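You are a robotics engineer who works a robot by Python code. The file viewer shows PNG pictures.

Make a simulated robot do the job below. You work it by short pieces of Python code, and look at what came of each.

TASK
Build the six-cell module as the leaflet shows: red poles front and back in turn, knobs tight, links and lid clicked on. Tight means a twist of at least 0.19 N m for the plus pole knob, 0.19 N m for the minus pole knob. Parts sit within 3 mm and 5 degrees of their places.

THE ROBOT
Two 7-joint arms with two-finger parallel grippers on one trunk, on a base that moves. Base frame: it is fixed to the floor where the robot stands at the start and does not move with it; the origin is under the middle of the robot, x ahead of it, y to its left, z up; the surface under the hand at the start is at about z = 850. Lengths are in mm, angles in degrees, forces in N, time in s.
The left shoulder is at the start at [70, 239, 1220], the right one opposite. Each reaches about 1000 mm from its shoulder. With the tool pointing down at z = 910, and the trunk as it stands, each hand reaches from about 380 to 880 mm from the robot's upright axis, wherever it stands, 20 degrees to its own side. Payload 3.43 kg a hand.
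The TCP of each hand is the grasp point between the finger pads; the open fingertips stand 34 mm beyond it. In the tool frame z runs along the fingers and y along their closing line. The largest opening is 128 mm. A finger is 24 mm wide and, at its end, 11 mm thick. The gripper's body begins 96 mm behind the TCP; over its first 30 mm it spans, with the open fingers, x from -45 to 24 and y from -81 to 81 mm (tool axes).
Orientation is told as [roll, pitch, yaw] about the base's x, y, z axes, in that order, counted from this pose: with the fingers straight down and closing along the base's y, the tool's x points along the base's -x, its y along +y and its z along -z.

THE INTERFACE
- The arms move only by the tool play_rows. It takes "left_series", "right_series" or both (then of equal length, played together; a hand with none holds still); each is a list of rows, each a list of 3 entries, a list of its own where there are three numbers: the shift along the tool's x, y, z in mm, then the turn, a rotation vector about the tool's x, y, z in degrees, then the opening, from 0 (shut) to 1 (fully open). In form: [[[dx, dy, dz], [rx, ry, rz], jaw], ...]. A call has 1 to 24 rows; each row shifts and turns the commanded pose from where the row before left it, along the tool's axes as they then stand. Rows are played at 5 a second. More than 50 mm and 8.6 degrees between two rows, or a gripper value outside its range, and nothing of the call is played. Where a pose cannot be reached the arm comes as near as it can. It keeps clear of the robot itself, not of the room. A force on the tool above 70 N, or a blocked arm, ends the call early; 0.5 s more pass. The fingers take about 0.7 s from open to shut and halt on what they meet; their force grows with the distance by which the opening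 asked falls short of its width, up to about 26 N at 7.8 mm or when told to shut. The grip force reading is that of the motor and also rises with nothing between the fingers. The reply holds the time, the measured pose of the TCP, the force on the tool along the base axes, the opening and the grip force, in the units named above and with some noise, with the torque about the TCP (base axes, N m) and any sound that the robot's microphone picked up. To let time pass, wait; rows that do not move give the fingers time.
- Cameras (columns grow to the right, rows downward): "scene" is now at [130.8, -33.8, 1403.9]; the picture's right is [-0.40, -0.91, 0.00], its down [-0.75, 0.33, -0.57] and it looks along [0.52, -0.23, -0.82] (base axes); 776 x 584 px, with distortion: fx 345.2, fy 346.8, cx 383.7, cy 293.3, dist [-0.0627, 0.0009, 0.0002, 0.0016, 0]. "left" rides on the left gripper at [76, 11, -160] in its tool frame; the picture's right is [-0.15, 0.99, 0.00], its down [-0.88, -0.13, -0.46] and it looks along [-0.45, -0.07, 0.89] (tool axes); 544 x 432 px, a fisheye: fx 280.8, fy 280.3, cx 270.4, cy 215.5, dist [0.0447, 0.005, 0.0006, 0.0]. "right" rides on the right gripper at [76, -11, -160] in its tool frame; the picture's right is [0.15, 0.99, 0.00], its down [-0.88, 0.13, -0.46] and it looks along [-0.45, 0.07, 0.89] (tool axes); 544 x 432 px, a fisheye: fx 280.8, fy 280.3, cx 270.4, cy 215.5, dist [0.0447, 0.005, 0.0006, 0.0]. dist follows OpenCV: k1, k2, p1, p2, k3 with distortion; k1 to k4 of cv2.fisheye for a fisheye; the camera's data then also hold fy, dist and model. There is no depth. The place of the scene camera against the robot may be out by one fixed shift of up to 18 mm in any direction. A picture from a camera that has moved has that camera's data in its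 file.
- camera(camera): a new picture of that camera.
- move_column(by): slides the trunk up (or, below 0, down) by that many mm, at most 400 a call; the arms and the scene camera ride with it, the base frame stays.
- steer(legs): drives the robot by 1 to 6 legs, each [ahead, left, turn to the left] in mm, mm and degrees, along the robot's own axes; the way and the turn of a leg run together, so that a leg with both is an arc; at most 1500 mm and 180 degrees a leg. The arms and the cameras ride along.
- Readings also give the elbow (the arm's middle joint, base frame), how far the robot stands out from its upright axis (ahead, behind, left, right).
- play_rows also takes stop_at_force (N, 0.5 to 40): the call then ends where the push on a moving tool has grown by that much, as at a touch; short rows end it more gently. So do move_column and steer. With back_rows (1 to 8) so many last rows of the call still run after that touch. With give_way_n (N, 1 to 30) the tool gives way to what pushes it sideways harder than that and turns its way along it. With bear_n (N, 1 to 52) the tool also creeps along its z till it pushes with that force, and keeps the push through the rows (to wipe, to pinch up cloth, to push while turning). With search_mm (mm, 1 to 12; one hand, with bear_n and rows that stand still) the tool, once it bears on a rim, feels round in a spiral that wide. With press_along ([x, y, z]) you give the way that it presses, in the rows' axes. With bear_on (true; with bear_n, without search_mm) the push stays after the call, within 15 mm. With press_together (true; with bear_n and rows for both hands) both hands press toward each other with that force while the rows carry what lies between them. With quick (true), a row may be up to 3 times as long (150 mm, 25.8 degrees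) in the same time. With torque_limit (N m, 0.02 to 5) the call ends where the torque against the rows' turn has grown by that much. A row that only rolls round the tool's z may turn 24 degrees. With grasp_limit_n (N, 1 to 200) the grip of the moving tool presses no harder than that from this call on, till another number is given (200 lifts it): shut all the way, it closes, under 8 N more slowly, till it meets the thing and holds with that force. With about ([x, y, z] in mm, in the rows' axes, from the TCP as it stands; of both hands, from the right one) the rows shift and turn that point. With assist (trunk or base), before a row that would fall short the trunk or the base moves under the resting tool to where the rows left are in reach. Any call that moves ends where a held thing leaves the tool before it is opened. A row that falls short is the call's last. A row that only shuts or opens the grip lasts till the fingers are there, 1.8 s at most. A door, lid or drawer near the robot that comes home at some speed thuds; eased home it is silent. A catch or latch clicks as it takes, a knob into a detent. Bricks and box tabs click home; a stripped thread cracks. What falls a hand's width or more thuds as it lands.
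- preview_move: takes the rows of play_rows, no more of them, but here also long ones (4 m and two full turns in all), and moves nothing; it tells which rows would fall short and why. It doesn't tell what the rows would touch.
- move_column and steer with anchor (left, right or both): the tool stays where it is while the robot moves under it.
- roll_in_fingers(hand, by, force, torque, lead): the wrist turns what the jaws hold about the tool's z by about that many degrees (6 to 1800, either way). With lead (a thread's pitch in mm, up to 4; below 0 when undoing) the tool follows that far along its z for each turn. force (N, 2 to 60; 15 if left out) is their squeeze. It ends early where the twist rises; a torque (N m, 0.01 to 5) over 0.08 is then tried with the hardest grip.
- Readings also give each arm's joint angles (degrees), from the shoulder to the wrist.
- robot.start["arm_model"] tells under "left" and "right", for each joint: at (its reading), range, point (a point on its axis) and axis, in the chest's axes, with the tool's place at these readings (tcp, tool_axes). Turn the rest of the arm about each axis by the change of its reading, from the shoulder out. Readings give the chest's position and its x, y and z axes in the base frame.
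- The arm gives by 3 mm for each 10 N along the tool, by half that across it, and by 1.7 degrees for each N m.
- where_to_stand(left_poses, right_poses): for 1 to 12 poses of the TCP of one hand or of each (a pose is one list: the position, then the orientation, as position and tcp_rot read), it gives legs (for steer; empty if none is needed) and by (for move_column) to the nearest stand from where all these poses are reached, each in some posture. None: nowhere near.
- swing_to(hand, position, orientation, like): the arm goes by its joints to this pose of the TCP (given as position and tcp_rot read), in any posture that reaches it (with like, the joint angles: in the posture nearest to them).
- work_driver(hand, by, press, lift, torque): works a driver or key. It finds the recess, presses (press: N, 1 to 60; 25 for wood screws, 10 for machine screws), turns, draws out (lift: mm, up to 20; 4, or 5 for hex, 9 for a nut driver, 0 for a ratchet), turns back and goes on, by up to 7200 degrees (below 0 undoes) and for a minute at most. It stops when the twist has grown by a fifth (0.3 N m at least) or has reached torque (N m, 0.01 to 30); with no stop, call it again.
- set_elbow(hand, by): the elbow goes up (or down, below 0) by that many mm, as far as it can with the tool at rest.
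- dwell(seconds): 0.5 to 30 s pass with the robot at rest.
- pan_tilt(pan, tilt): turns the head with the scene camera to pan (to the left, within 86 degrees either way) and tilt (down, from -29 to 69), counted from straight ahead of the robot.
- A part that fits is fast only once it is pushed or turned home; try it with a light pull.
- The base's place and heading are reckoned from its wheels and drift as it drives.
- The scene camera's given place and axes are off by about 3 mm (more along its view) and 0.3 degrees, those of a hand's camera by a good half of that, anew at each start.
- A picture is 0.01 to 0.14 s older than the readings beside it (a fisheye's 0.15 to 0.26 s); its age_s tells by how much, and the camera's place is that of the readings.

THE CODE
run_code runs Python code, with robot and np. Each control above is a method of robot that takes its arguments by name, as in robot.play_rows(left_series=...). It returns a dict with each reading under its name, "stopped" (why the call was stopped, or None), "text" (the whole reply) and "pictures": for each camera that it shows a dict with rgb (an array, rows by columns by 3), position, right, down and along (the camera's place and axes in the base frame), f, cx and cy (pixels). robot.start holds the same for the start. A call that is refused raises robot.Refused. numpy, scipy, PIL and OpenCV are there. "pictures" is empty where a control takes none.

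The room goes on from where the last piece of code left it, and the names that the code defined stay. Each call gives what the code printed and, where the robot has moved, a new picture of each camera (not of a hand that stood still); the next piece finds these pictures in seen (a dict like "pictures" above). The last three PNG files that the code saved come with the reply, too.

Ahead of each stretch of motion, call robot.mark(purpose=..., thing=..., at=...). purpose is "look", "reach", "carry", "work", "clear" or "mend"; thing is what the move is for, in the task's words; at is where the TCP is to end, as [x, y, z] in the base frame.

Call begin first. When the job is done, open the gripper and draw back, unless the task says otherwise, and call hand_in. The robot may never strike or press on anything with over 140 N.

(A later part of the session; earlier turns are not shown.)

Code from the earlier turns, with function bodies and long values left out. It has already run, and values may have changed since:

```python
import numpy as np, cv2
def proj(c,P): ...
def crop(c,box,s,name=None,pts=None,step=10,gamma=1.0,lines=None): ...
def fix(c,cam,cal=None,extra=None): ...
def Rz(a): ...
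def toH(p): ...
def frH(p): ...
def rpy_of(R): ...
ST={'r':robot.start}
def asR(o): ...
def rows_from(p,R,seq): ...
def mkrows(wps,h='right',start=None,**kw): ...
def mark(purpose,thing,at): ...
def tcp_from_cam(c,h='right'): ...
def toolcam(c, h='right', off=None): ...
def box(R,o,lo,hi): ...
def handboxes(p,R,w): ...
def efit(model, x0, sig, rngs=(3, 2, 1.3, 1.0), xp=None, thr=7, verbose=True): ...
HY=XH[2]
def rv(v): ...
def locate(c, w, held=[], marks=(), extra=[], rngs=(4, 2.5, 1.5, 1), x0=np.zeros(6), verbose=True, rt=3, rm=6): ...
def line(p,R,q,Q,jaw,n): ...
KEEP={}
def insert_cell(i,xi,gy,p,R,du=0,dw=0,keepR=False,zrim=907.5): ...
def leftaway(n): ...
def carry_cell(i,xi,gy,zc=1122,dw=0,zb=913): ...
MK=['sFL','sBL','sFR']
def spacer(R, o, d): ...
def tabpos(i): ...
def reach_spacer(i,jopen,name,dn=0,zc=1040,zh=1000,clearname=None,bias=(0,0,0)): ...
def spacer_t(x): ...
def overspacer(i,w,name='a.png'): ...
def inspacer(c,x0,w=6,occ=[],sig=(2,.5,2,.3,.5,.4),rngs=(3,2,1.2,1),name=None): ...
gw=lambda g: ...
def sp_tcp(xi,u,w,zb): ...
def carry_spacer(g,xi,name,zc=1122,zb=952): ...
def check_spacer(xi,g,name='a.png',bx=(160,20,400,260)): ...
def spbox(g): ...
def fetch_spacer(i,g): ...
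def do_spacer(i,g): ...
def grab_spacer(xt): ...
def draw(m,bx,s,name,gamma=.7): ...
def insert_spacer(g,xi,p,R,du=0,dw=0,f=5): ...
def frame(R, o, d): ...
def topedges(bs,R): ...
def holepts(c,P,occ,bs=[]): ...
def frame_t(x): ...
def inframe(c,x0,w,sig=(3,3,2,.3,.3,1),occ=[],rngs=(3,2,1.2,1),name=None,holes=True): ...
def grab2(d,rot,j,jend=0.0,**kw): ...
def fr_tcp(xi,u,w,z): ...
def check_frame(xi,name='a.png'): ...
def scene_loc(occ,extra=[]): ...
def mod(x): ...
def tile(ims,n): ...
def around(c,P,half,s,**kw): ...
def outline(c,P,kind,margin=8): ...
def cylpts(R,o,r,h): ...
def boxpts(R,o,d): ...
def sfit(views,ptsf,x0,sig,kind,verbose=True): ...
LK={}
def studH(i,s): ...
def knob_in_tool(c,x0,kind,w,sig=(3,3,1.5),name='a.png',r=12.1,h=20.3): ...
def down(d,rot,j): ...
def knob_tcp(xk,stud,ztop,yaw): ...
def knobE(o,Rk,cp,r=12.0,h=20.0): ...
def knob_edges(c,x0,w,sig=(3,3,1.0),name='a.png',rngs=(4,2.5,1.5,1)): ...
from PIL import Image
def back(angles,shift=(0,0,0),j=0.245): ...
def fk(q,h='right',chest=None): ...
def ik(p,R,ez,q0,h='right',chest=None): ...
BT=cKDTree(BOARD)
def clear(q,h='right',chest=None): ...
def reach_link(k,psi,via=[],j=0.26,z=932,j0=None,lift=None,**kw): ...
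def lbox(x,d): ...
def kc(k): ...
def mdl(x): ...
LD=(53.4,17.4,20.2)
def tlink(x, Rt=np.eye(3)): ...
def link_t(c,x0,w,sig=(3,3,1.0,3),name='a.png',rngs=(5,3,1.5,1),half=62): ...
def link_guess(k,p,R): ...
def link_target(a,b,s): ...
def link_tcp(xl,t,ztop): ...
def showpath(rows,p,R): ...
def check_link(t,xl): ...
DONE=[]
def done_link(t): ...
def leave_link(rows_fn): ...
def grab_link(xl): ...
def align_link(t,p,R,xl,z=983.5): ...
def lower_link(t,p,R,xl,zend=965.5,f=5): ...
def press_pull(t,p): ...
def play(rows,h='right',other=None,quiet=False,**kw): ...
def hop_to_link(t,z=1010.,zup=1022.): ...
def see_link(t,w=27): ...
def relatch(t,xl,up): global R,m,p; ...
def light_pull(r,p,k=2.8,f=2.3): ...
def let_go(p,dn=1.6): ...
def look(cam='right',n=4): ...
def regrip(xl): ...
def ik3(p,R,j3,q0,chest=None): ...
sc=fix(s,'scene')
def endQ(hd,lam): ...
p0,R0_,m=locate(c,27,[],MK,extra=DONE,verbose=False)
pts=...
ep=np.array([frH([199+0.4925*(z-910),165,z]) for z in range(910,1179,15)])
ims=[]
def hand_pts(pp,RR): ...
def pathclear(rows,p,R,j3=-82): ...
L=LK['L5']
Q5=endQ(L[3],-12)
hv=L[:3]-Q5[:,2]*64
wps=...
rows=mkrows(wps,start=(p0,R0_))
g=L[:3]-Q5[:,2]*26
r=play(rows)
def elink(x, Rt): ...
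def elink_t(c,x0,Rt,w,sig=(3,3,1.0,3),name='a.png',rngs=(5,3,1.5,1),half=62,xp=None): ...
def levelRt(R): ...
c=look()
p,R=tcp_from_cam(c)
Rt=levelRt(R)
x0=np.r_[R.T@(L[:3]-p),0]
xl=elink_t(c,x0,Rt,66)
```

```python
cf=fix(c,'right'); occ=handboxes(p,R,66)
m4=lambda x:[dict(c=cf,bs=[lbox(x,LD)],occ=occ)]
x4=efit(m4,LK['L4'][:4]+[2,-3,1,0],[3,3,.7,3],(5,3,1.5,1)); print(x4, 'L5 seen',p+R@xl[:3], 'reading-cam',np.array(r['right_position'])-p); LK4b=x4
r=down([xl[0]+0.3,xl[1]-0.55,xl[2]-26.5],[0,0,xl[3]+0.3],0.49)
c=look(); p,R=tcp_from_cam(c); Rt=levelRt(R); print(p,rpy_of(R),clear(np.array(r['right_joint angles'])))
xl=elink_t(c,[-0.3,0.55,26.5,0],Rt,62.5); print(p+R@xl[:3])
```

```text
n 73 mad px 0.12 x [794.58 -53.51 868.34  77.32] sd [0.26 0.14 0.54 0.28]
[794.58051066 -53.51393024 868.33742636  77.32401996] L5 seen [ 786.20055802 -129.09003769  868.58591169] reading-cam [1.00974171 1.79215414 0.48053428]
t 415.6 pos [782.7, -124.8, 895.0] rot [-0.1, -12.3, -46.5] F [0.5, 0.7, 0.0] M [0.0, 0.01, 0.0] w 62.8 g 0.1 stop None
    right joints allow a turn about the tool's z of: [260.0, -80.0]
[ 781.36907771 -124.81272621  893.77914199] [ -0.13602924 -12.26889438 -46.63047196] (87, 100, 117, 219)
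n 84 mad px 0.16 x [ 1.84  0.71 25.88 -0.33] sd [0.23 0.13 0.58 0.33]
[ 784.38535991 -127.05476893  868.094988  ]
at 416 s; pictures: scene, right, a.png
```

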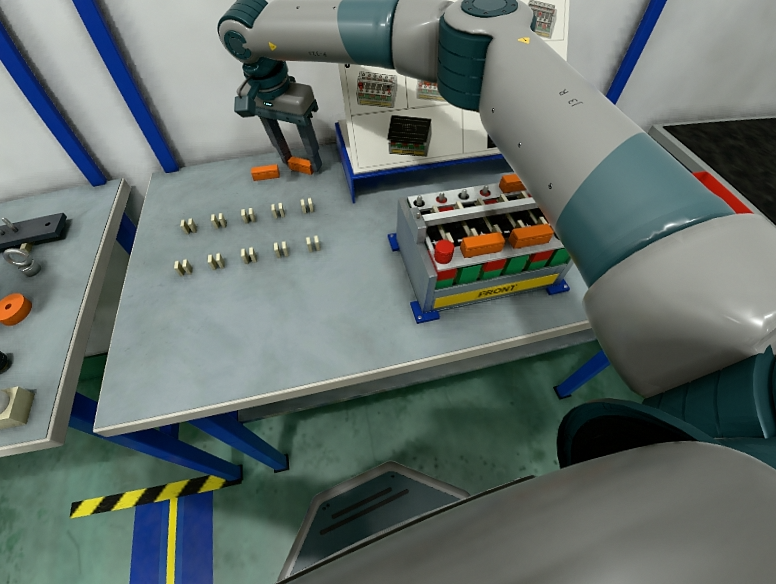

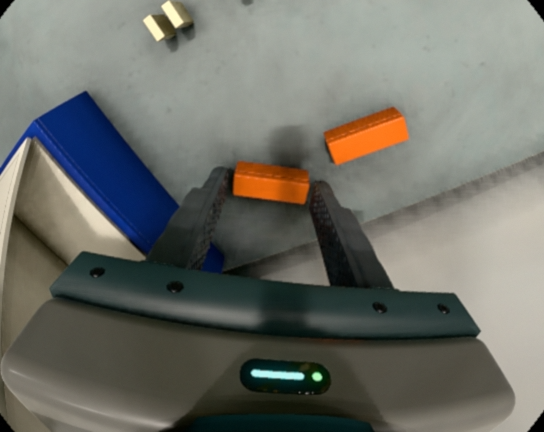

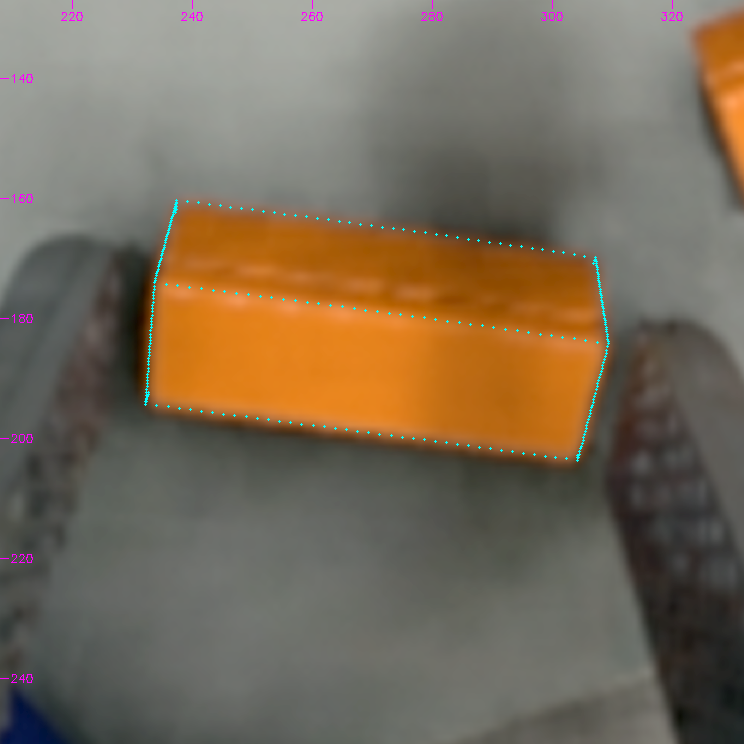

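```python
r=play([[[1.5,0.1,-0.4],[0,0,0],0.45],[[0,0,0],[0,0,0],0.0]])
c=look(); p0,R0_=tcp_from_cam(c); Rt=levelRt(R0_); w=r['right_width']+0.8
xl=elink_t(c,[0.5,0.55,26.3,-0.3],Rt,w,sig=(2,2,1,2))
def elink_tcp(xl,Rt,t,ztop):
    cen_,hd=link_target(*t); hd=(hd+HY+90)/2
    Rl=Rz(hd)@np.diag([1.,-1,-1]); Rk=elink(xl,Rt)[0]; Q=Rl@Rk.T
    return frH([cen_[0],cen_[1],ztop])-Q@xl[:3],Q
T_=(1,2,1)
q,Q=elink_tcp(xl,Rt,T_,987); print(q,toH(q),rpy_of(Q))
wps=[(p0-R0_[:,2]*42,R0_,0,25),(frH([255,300,985.]),endQ(L[3]+3,-12),0,50),(frH([110,230,1040.]),endQ(68,-12),0,70),(np.array([q[0]+4,q[1]+22,1042.]),Q,0,25),(q,Q,0,0)]
rows=mkrows(wps,start=(p0,R0_)); pathclear(rows,p0,R0_,j3=-90); print(robot.preview_move(right_series=rows)['text'][:300])
```

```text
t 416.7 pos [782.1, -123.0, 894.3] rot [-0.2, -12.3, -46.5] F [0.6, 0.2, -0.1] M [0.01, -0.01, 0.0] w 53.4 g 26.0 stop None
    right joints allow a turn about the tool's z of: [260.0, -80.0]
n 72 mad px 0.18 x [ 1.59  0.59 25.21 -0.48] sd [0.31 0.38 0.78 0.37]
[ 481.3190887  -261.68260103 1011.96885672] [  51.00300105   71.93290666 1011.96885672] [ -0.26026848 -12.35760388 -10.92366667]
[320. 263. 905.] [ -0. -12. -47.] 0.0 e 0.0 arm (87, 100, 120, 211) hand 51 [14. 61. 92.]
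[314. 268. 929.] [ -0. -12. -47.] 0.0 e 0.0 arm (101, 100, 121, 218) hand 52 [14. 62. 94.]
[291. 281. 954.] [ -0. -12. -46.] 0.0 e 0.0 arm (126, 110, 126, 227) hand 61 [14. 66. 96.]
[261. 291. 977.] [ -0. -12. -44.] 0.0 e 0.0 arm (154, 120, 128, 237) hand 85 [15. 73. 97.]
[227. 285. 995.] [ -0. -12. -40.] 0.0 e 0.0 arm (180, 110, 122, 247) hand 79 [18. 82. 97.]
[ 193.  270. 1009.] [ -0. -12. -35.] 0.0 e 0.0 arm (205, 100, 118, 258) hand 76 [22. 91. 97.]
[ 159.  253. 1021.] [ -0. -12. -29.] 0.0 e 0.0 arm (234, 90, 125, 271) hand 88 [26. 99. 97.]
[ 128.  231. 1032.] [ -0. -12. -24.] 0.0 e 0.0 arm (262, 310, 138, 285) hand 107 [ 30. 107.  96.]
[ 103.  202. 1038.] [ -0. -12. -20.] 0.0 e 0.0 arm (278, 320, 152, 301) hand 128 [ 34. 114.  95.]
[  83.  168. 1041.] [ -0. -12. -17.] 0.0 e 0.0 arm (295, 320, 166, 316) hand 143 [ 39. 119.  95.]
[  67.  132. 1041.] [ -0. -12. -14.] 0.0 e 0.0 arm (312, 320, 180, 333) hand 152 [ 45. 124.  95.]
[  54.   98. 1038.] [ -0. -12. -11.] 0.0 e 0.0 arm (328, 320, 190, 349) hand 164 [ 51. 128.  95.]
[  51.   80. 1022.] [ -0. -12. -11.] 0.0 e 0.0 arm (329, 320, 186, 351) hand 160 [ 54. 130.  94.]
[  51.   72. 1012.] [ -0. -12. -11.] 0.0 e 0.0 arm (325, 0, 182, 351) hand 155 [ 55. 131.  94.]
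every row is in reach
at 417 s; pictures: scene, right, a.png
```

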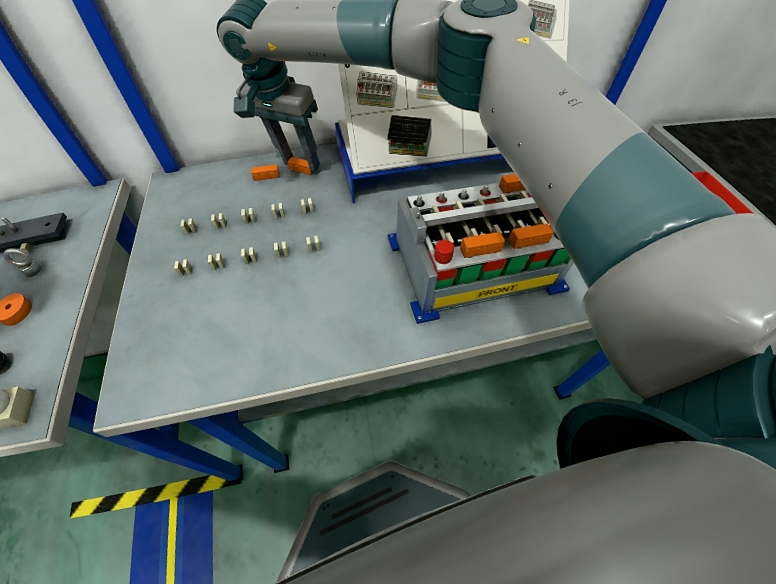

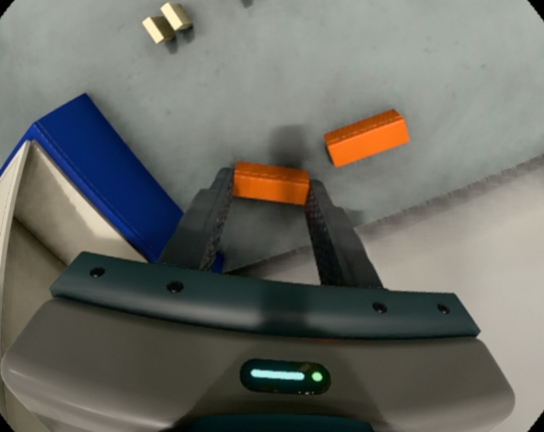

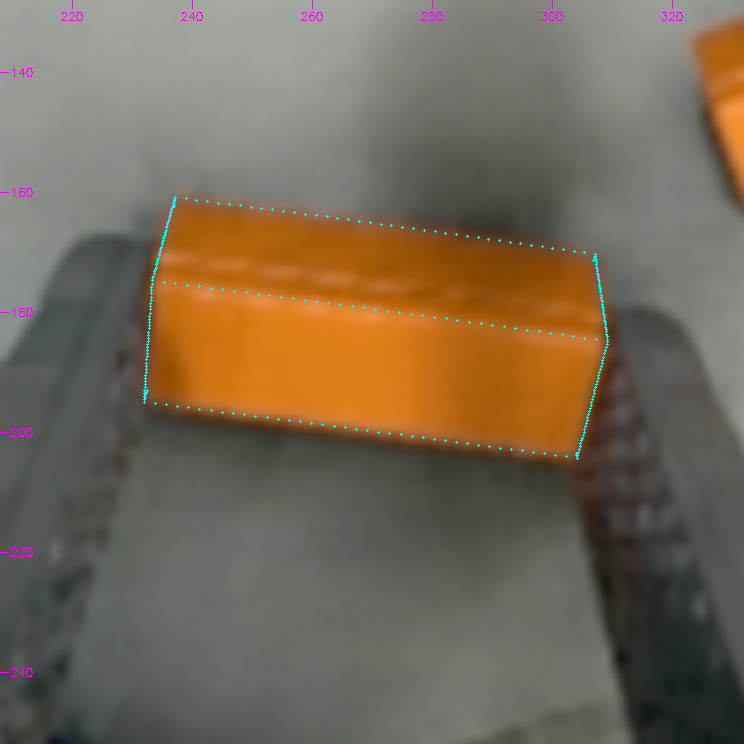

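```python
def check_elink(t,xl,Rt):
    c=look(); w=ST['r']['right_width']+0.8
    x2=elink_t(c,xl,Rt,w,sig=(1,1,.7,1),rngs=(3,2,1.2,1))
    p,R,m=locate(c,w,[elink(x2,Rt)],MK,extra=DONE)
    cen_,hd=link_target(*t); o=toH(p+R@x2[:3]); Rk=R@elink(x2,Rt)[0]; a=Rk[:,0]
    print('tcp',p.round(1),rpy_of(R).round(2)); print('link top in H',o.round(2),'off',(o[:2]-cen_).round(2),'yaw off',round((np.degrees(np.arctan2(a[1],a[0]))-hd+90)%180-90,2),'down',Rk[:,2].round(3))
    draw(m,(120,40,420,300),4,'b.png'); return p,R,x2,m
mark('carry','link',[q[0],q[1],995])
r=play(rows); print(r['right_joint angles'])
p,R,xl2,m=check_elink(T_,xl,Rt)
```

```text
t 420.1 pos [481.1, -264.4, 1014.5] rot [-0.2, -12.3, -10.8] F [-0.9, -0.3, -1.1] M [0.0, -0.02, 0.01] w 53.4 g 26.1 stop None
    right joints allow a turn about the tool's z of: [260.0, -80.0]
[106.9, 55.5, -85.8, 131.9, -83.2, 96.6, -92.7]
n 70 mad px 0.13 x [ 1.79  0.47 25.36 -0.51] sd [0.22 0.38 0.57 0.29]
n 1384 mad px 0.24 x [-2.43 -2.17 -1.56  0.05 -0.25 -0.07] sd [0.2  0.18 0.13 0.05 0.05 0.03]
tcp [ 479.5 -266.  1014.1] [  0.06 -12.23 -10.78]
link top in H [ 53.57  67.85 988.89] off [-1.28 -4.52] yaw off 0.39 down [-0.001  0.006 -1.   ]
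at 420 s; pictures: scene, right, a.png, b.png
```

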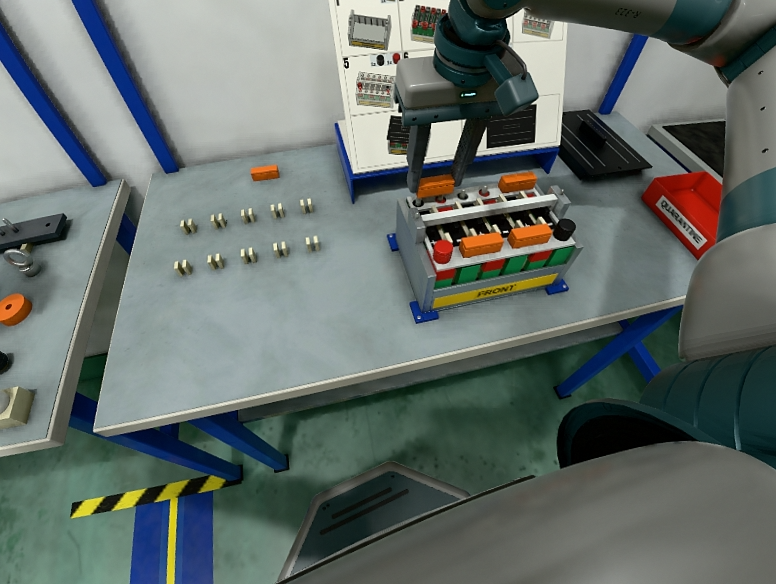

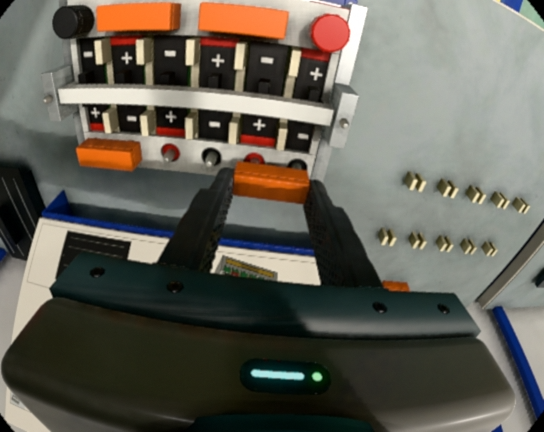

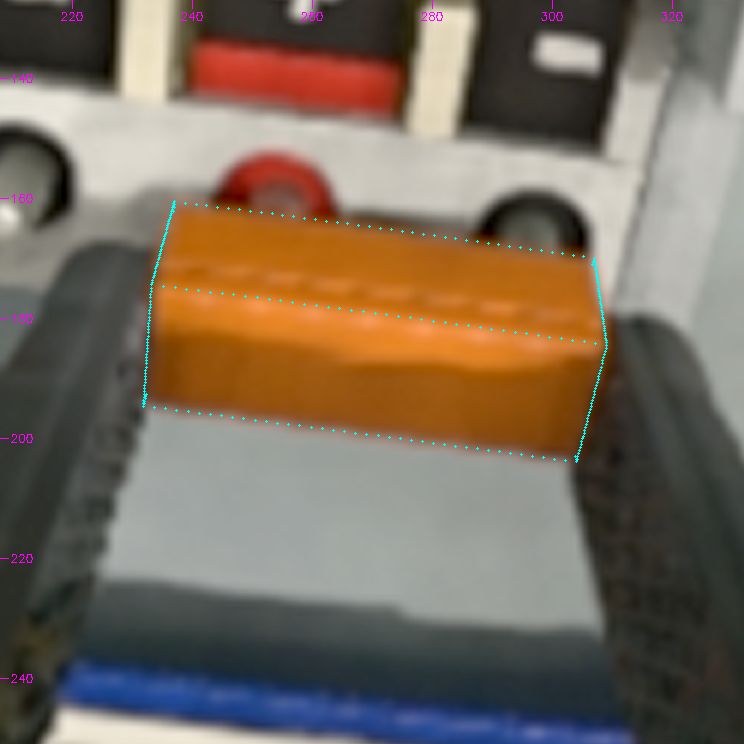

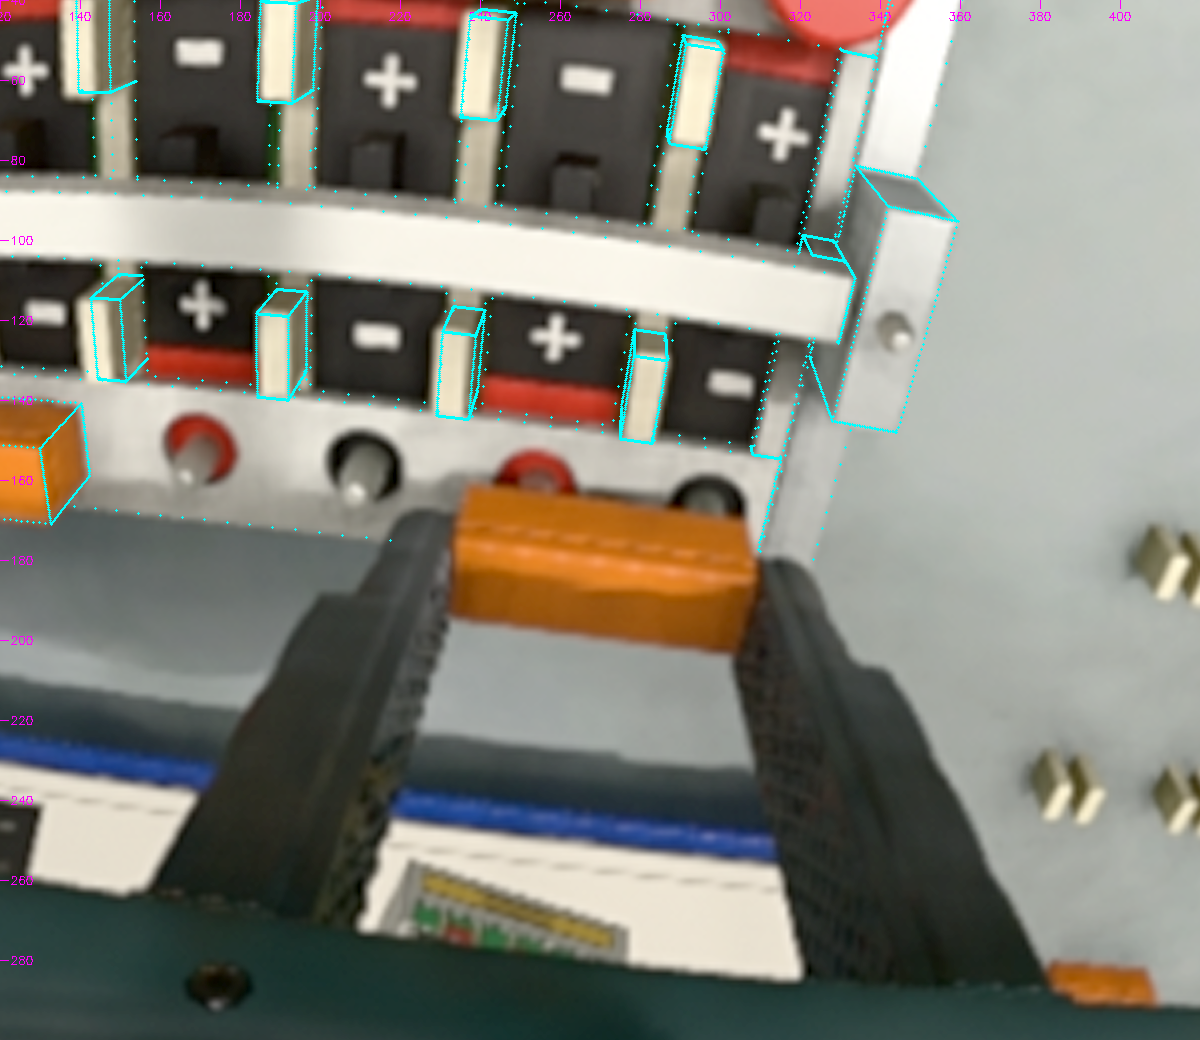

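```python
KEEP['overB12']=m['c']
xl=(xl+xl2)/2
def align_elink(t,p,R,xl,Rt,z=983.5):
    q,Q=elink_tcp(xl,Rt,t,z); play(rows_from(p,R,line(p,R,q,Q,0.0,2)))
    return check_elink(t,xl,Rt)
p,R,xl2,m=align_elink(T_,p,R,xl,Rt)
```

```text
t 420.8 pos [483.3, -260.3, 1009.3] rot [-0.5, -12.7, -10.7] F [-0.8, 0.2, 0.3] M [-0.01, 0.06, -0.01] w 53.4 g 26.5 stop None
    right joints allow a turn about the tool's z of: [260.0, -80.0]
n 69 mad px 0.12 x [ 1.72  0.1  25.46 -0.5 ] sd [0.22 0.49 0.58 0.29]
n 1415 mad px 0.24 x [-2.36 -0.34 -1.2  -0.01 -0.18 -0.1 ] sd [0.19 0.17 0.13 0.05 0.04 0.03]
tcp [ 480.9 -262.7 1008.9] [ -0.24 -12.55 -10.75]
link top in H [ 54.66  70.86 983.66] off [-0.19 -1.51] yaw off 0.35 down [ 0.003 -0.    -1.   ]
at 421 s; pictures: scene, right, a.png, b.png
```

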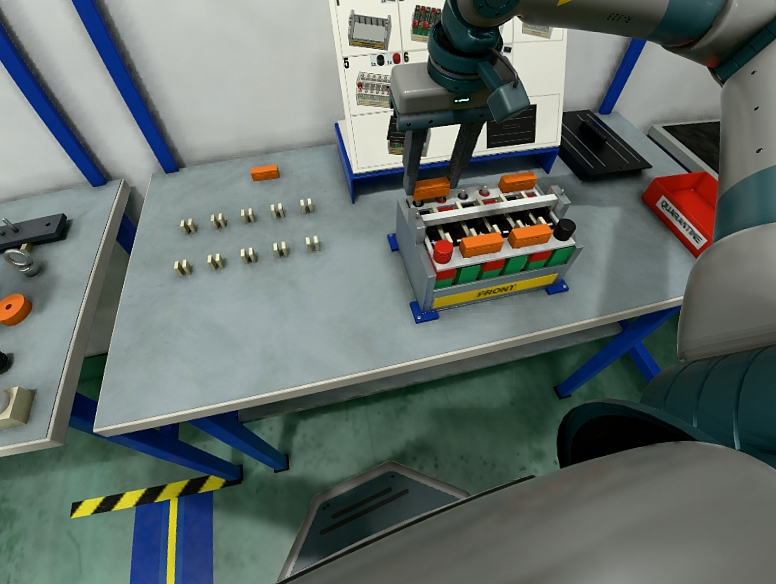

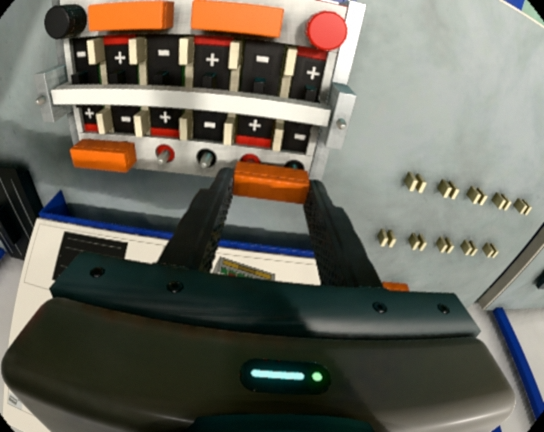

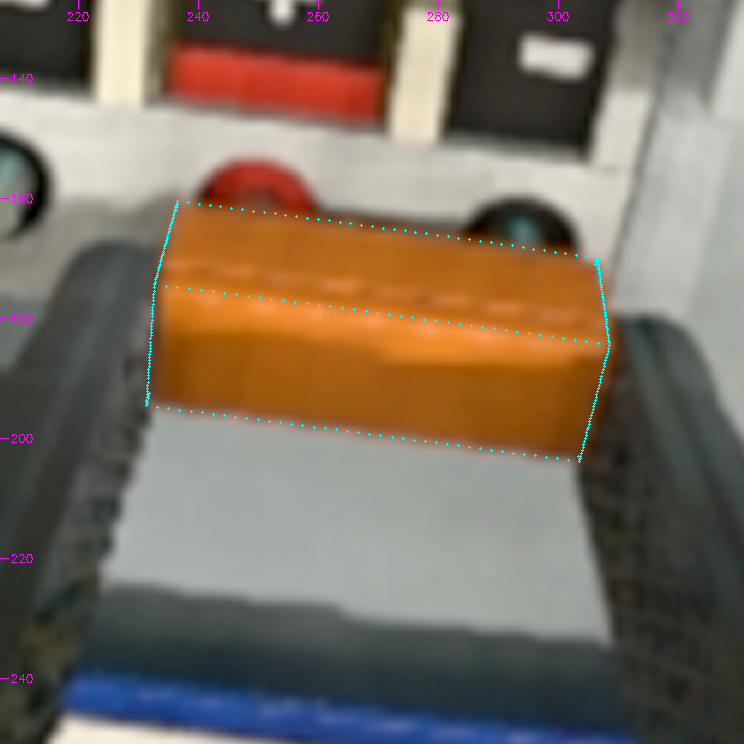

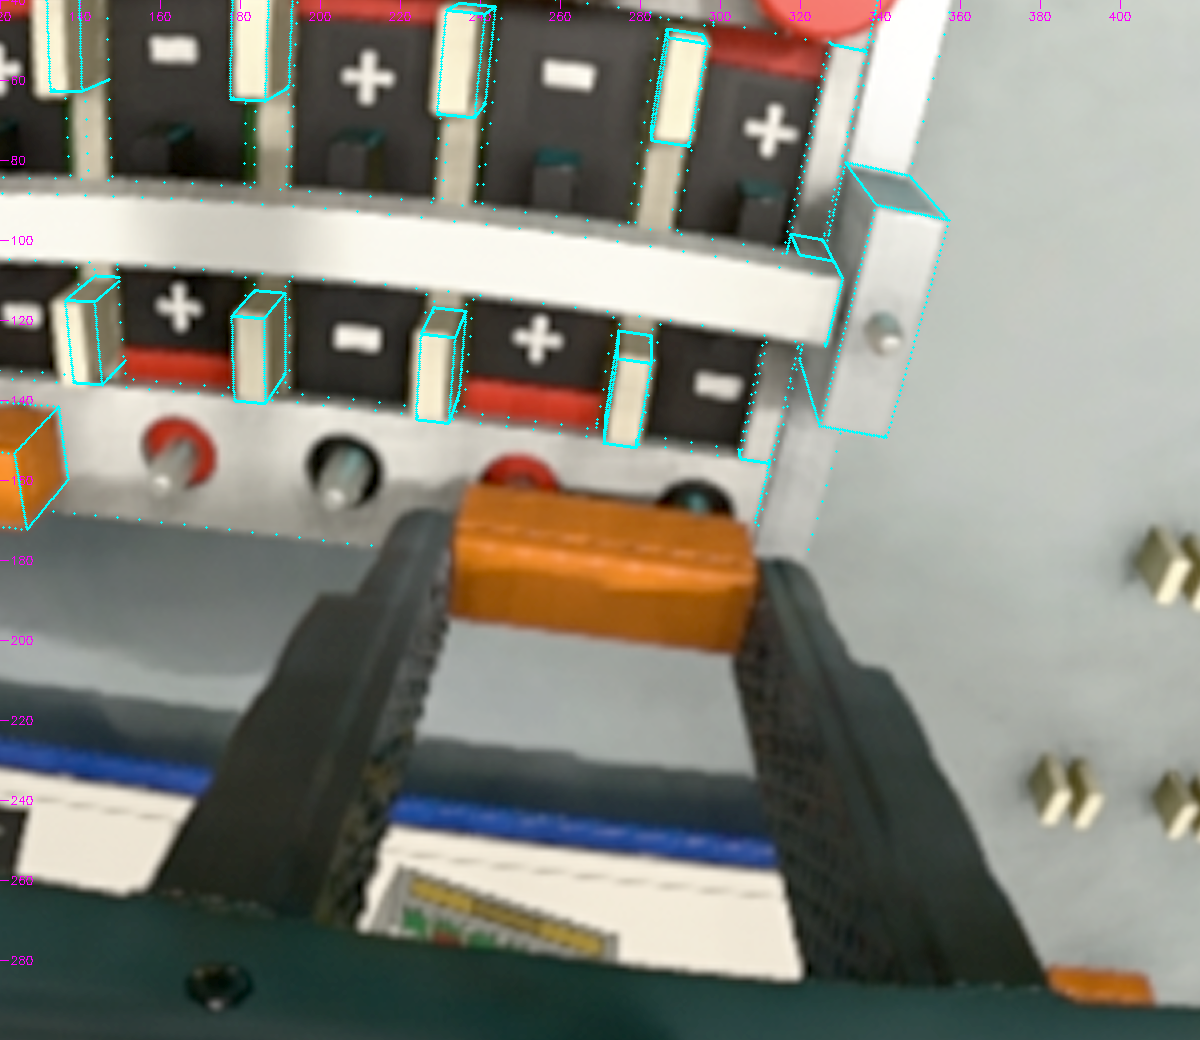

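```python
xl[1]=0.55
def lower_elink(t,p,R,xl,Rt,zend=965.5,f=5):
    z0=(p+R@xl[:3])[2]; z1=min(z0-2,981.5); q,Q=elink_tcp(xl,Rt,t,z1)
    seq=line(p,R,q,Q,0.0,1 if z0-z1<4 else 2); n=int(np.ceil((z1-zend)/2.7)); seq+=line(q,Q,q-[0,0,z1-zend],Q,0.0,n)
    return play(rows_from(p,R,seq),stop_at_force=f)
r=lower_elink(T_,p,R,xl,Rt)
p,R,xl2,m=check_elink(T_,xl,Rt)
```

```text
t 422.0 pos [482.2, -259.1, 1005.9] rot [-0.8, -12.5, -11.2] F [-0.3, -3.5, -0.6] M [-0.12, 0.03, 0.02] w 53.4 g 26.0 stop stopped in row 4 (right hand): the force on the tool changed by as much as was asked; the commanded pose now lies on the row's line, as far along as the tool got
    right joints allow a turn about the tool's z of: [260.0, -80.0] | stopped in row 4 (right hand): the force on the tool changed by as much as was asked; the commanded pose now lies on the row's line, as far along as the tool got
n 68 mad px 0.11 x [ 1.78  0.28 25.34 -0.55] sd [0.23 0.44 0.59 0.28]
n 1479 mad px 0.25 x [-1.69 -1.89 -0.19  0.04 -0.12 -0.13] sd [0.18 0.17 0.12 0.05 0.04 0.03]
tcp [ 481.4 -261.8 1004.2] [ -0.52 -12.54 -11.2 ]
link top in H [ 54.84  71.78 979.13] off [-0.01 -0.59] yaw off -0.12 down [ 0.002 -0.005 -1.   ]
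at 422 s; pictures: scene, right, a.png, b.png
```

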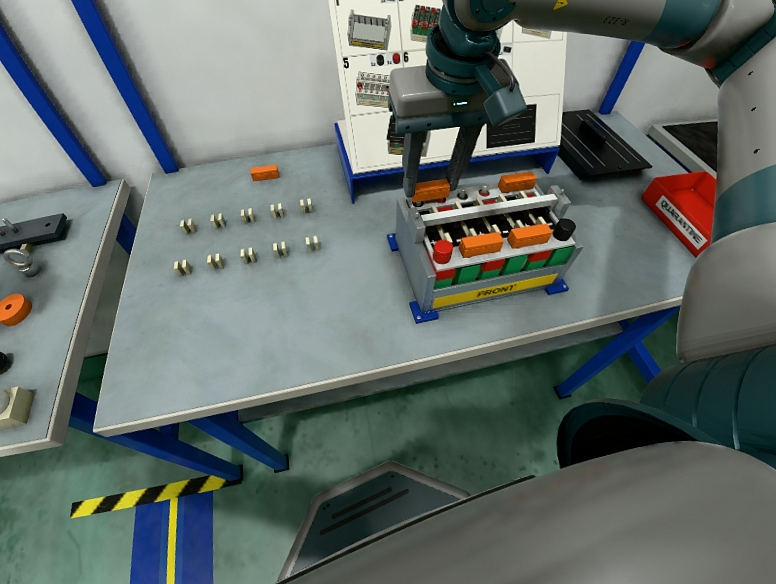

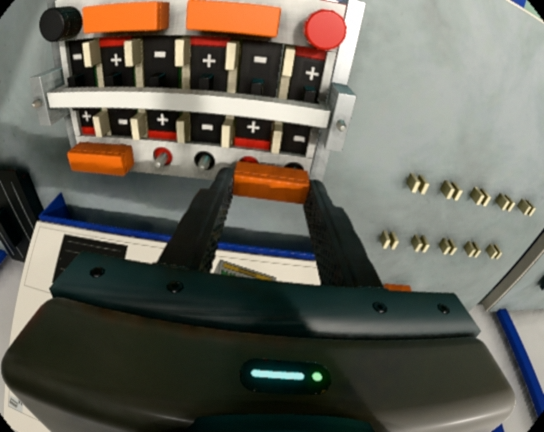

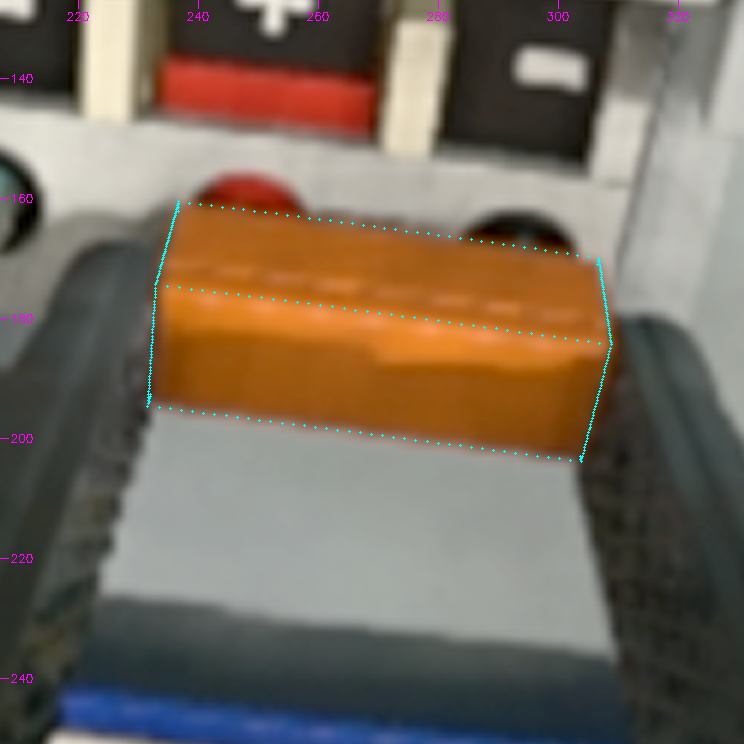

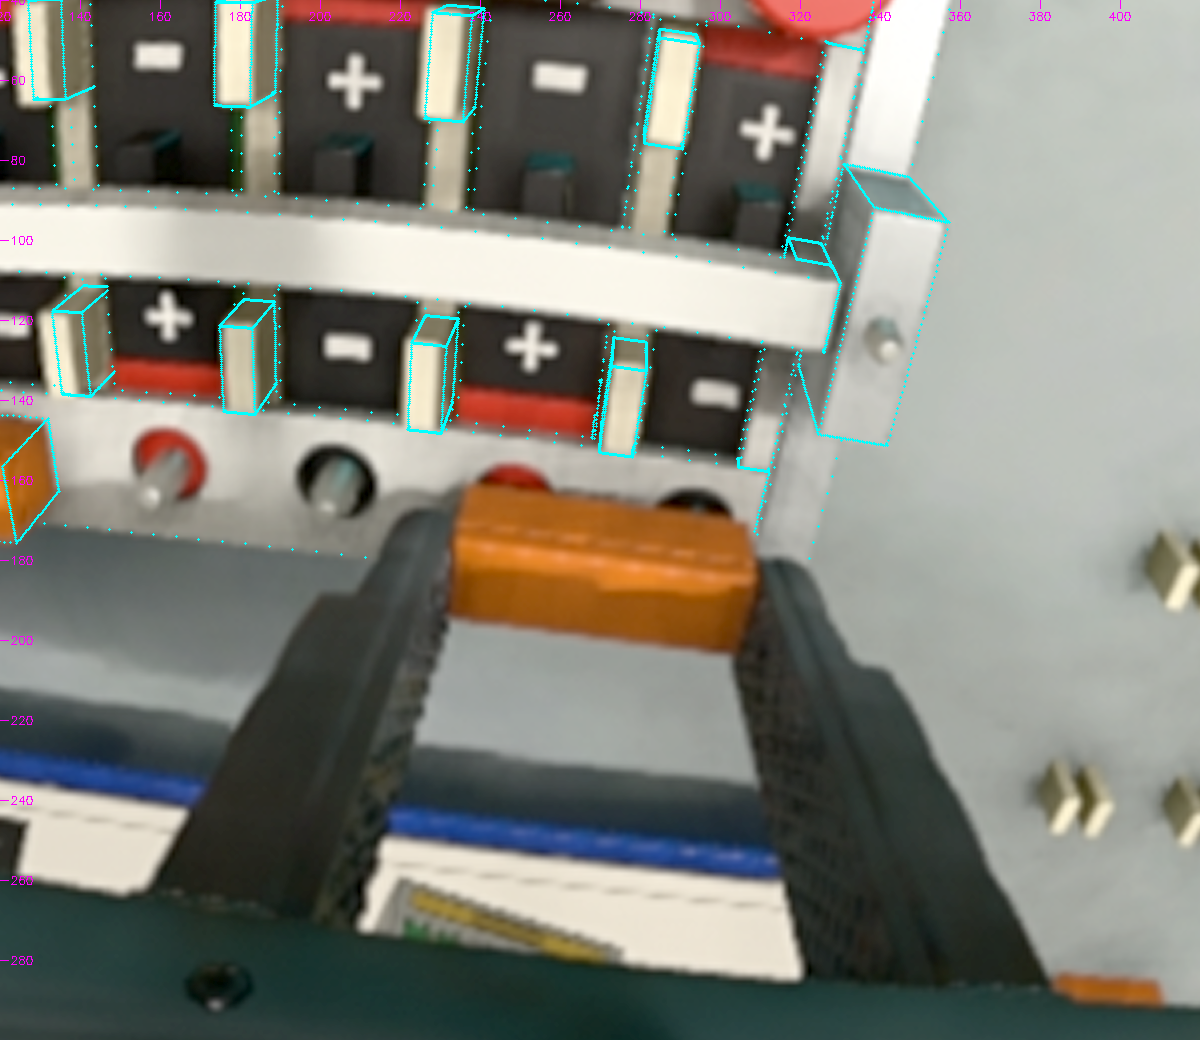

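```python
sh=Rz(HY)@np.array([0,-0.6,0])
rows=[[(R.T@(sh+[0,0,-1.0])).tolist(),[0,0,0],0.0]]+[[(R.T@np.array([0,0,-2.5])).tolist(),[0,0,0],0.0]]*5
r=play(rows,stop_at_force=5.5)
p,R,xl2,m=check_elink(T_,xl,Rt)
```

```text
t 423.2 pos [482.7, -259.4, 1005.4] rot [-1.1, -12.7, -11.1] F [-1.5, -3.1, -1.1] M [-0.16, 0.06, -0.01] w 53.4 g 26.0 stop stopped in row 3 (right hand): the force on the tool changed by as much as was asked; the commanded pose now lies on the row's line, as far along as the tool got
    right joints allow a turn about the tool's z of: [260.0, -80.0] | stopped in row 3 (right hand): the force on the tool changed by as much as was asked; the commanded pose now lies on the row's line, as far along as the tool got
n 67 mad px 0.11 x [ 1.8   0.32 25.31 -0.57] sd [0.23 0.44 0.59 0.28]
n 1484 mad px 0.24 x [-1.22 -1.6   0.62  0.03 -0.21 -0.07] sd [0.17 0.16 0.12 0.05 0.04 0.03]
tcp [ 481.4 -261.7 1002.8] [ -0.94 -12.53 -11.19]
link top in H [ 54.8   71.8  977.72] off [-0.05 -0.57] yaw off -0.18 down [ 0.001 -0.012 -1.   ]
at 423 s; pictures: scene, a.png, b.png
```

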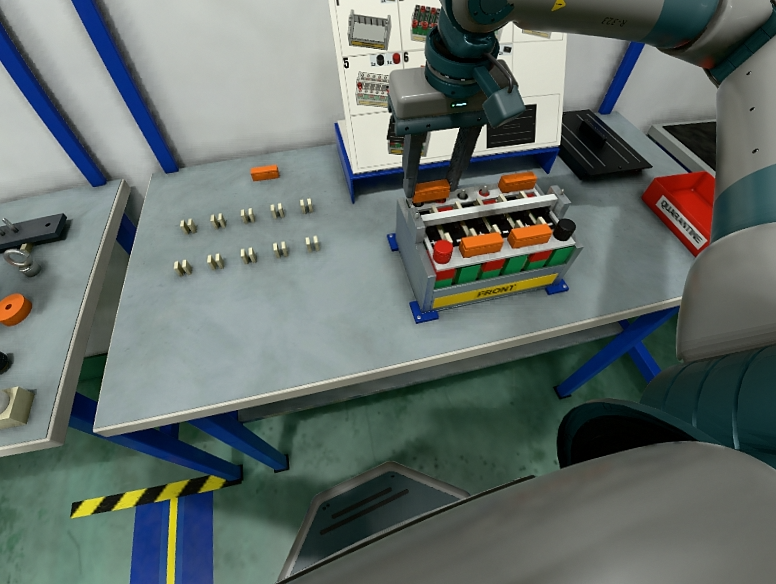

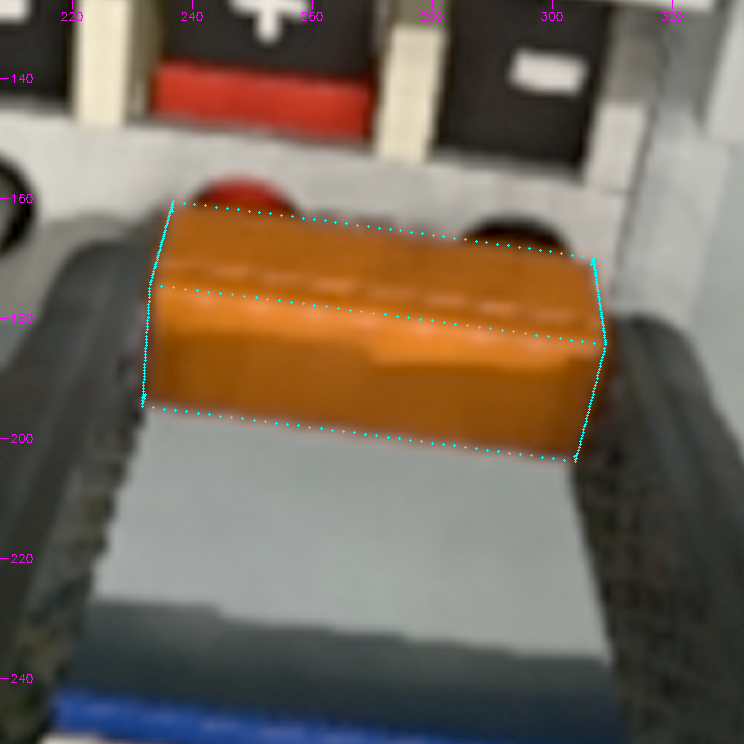

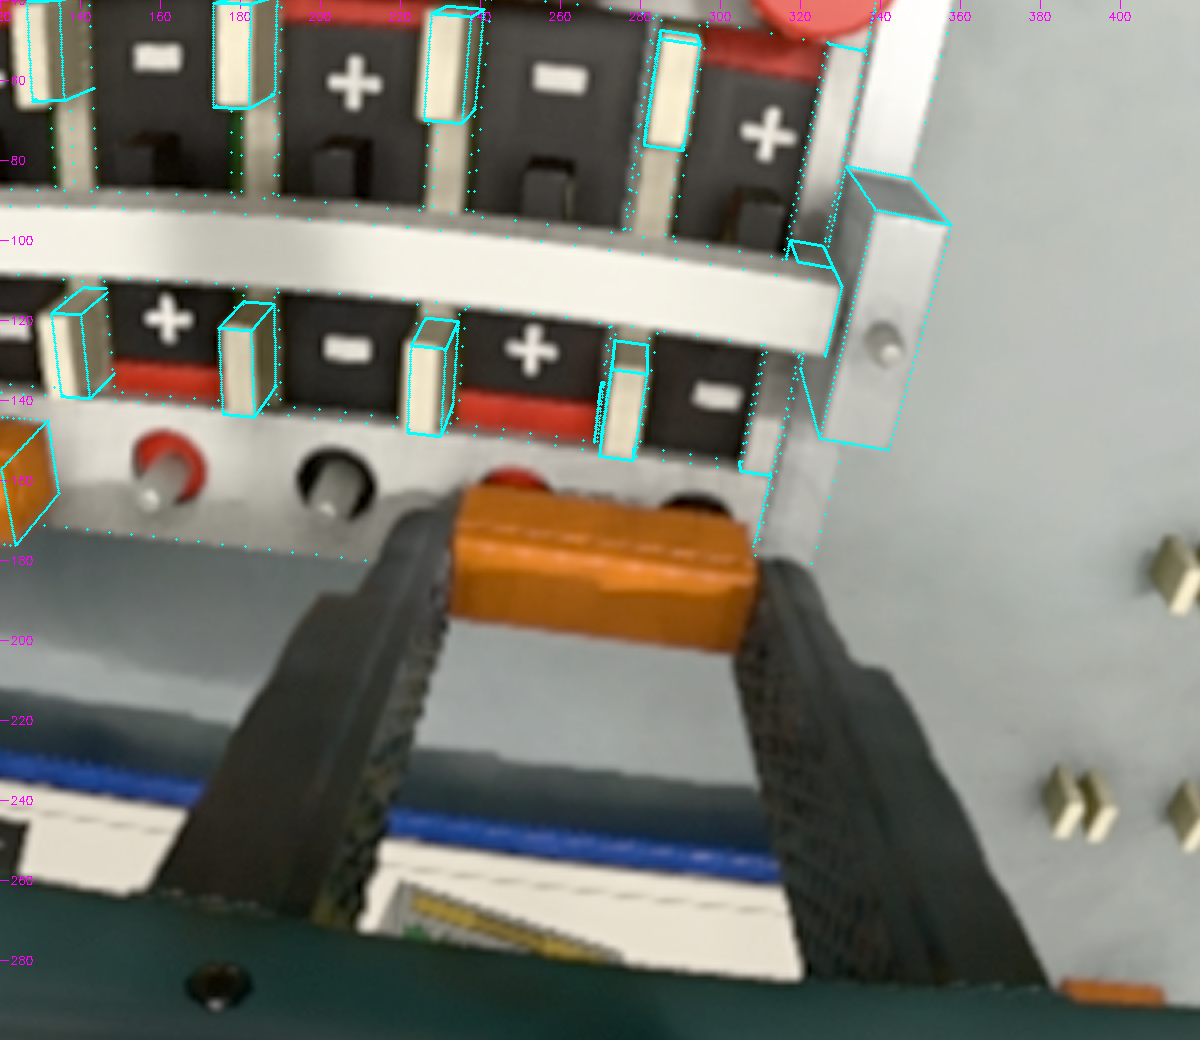

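```python
sh=Rz(HY)@np.array([-0.2,-1.0,-0.3]); rot=R.T@(Rz(HY)@np.array([0.4,0,0]))
r=play([[(R.T@sh).tolist(),rot.tolist(),0.0]],about=(xl[:3]+Rt[:,2]*18).tolist())
p,R,xl2,m=check_elink(T_,xl,Rt)
```

```text
t 424.0 pos [481.7, -259.5, 1005.8] rot [-0.4, -12.8, -11.3] F [-1.2, -1.9, 0.0] M [-0.08, 0.04, 0.01] w 53.4 g 25.8 stop None
    right joints allow a turn about the tool's z of: [260.0, -80.0]
n 67 mad px 0.12 x [ 1.82  0.25 25.28 -0.53] sd [0.23 0.45 0.59 0.28]
n 1441 mad px 0.25 x [-2.08 -0.93 -0.32  0.06 -0.16 -0.09] sd [0.18 0.17 0.12 0.05 0.04 0.03]
tcp [ 480.3 -261.8 1004.1] [ -0.16 -12.71 -11.4 ]
link top in H [ 53.85  71.73 979.09] off [-1.   -0.64] yaw off -0.26 down [ 0.006  0.    -1.   ]
at 424 s; pictures: scene, a.png, b.png
```

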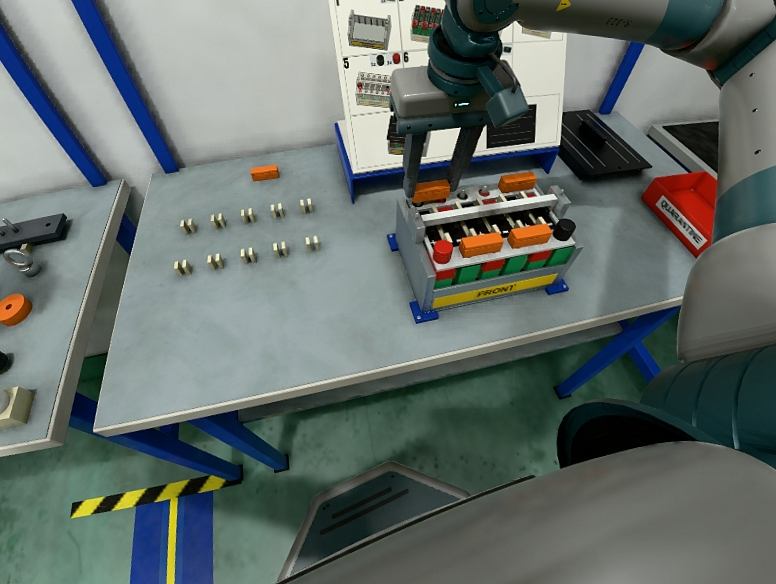

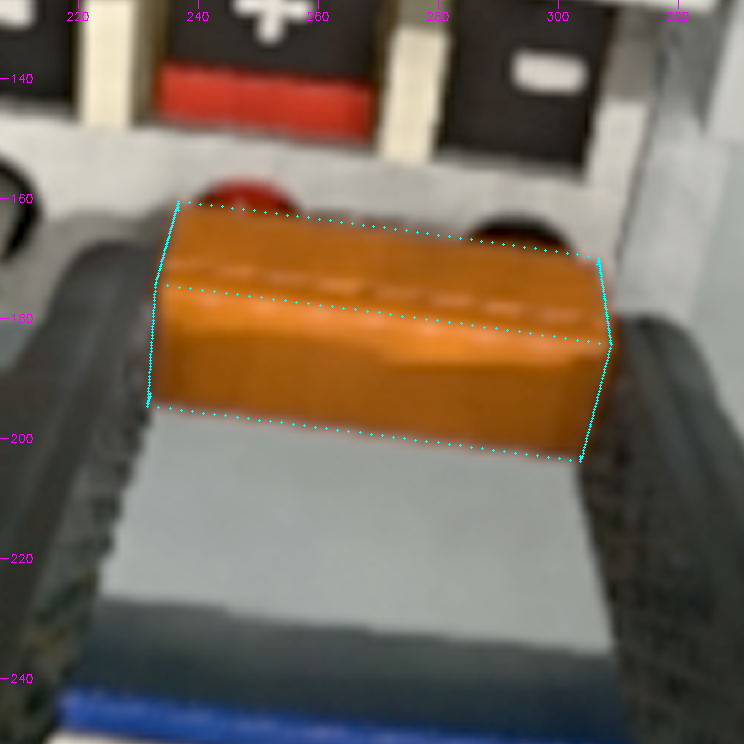

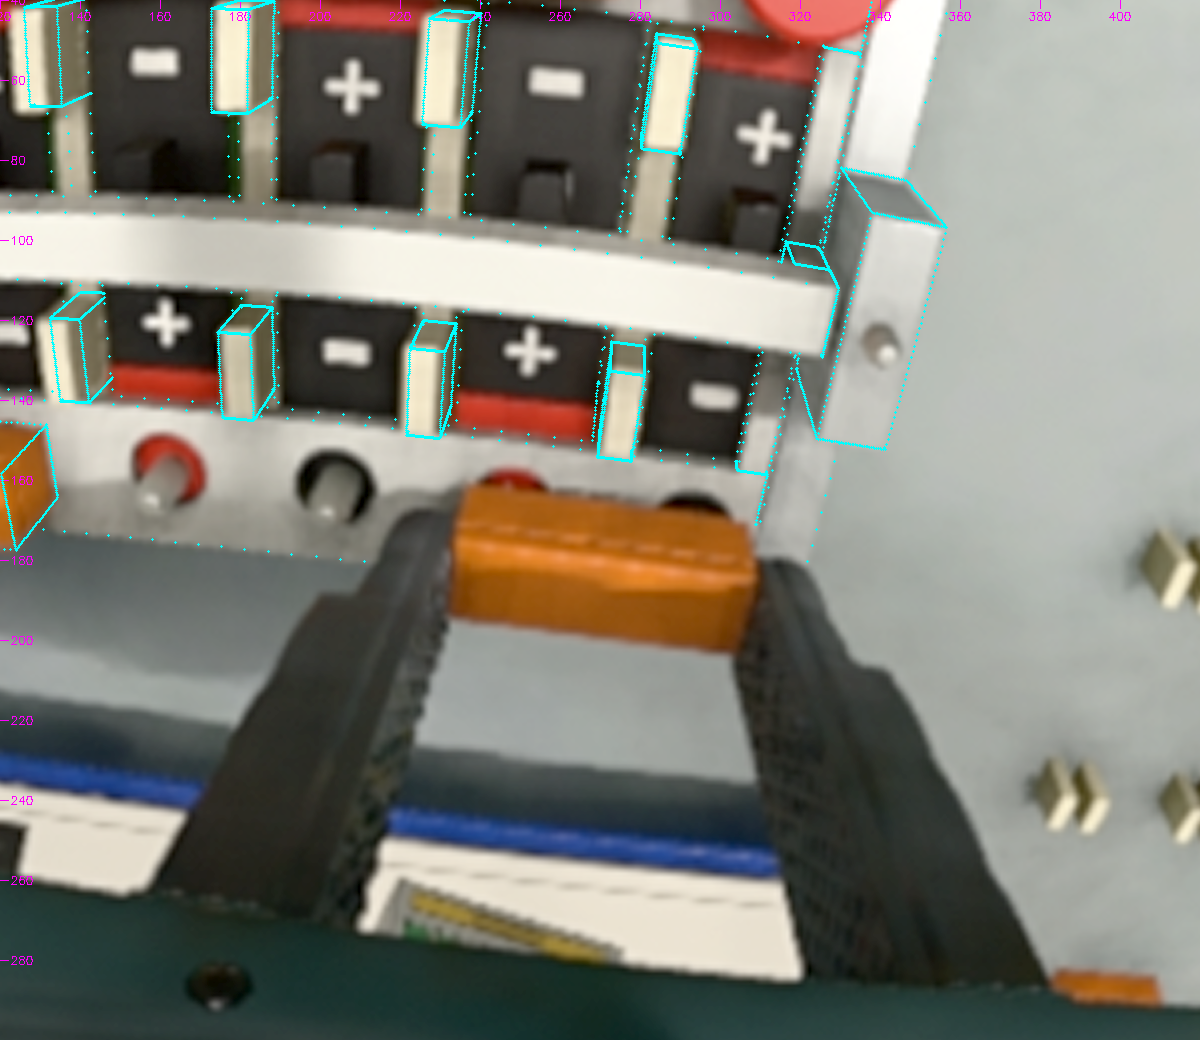

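```python
sh=Rz(HY)@np.array([0.1,-0.7,0])
rows=[[(R.T@(sh+[0,0,-1.5])).tolist(),[0,0,0],0.0]]+[[(R.T@np.array([0,0,-2.5])).tolist(),[0,0,0],0.0]]*5
r=play(rows,stop_at_force=7)
p,R,xl2,m=check_elink(T_,xl,Rt)
```

```text
t 425.9 pos [481.6, -260.9, 996.6] rot [0.0, -12.8, -11.4] F [1.4, 0.5, -0.5] M [0.01, -0.04, -0.01] w 53.4 g 25.8 stop stopped in row 6 (right hand): the force on the tool changed by as much as was asked; the commanded pose now lies on the row's line, as far along as the tool got
    right joints allow a turn about the tool's z of: [260.0, -80.0] | heard: snap | stopped in row 6 (right hand): the force on the tool changed by as much as was asked; the commanded pose now lies on the row's line, as far along as the tool got
n 71 mad px 0.14 x [ 1.61  0.46 25.59 -0.5 ] sd [0.22 0.35 0.57 0.27]
n 1450 mad px 0.23 x [-0.33 -1.07  0.61  0.06 -0.17 -0.12] sd [0.17 0.15 0.12 0.05 0.04 0.02]
tcp [ 480.7 -262.5  995.2] [  0.13 -12.74 -11.45]
link top in H [ 54.65  71.45 969.86] off [-0.2  -0.92] yaw off -0.27 down [ 0.008  0.005 -1.   ]
at 426 s; pictures: scene, right, a.png, b.png
```

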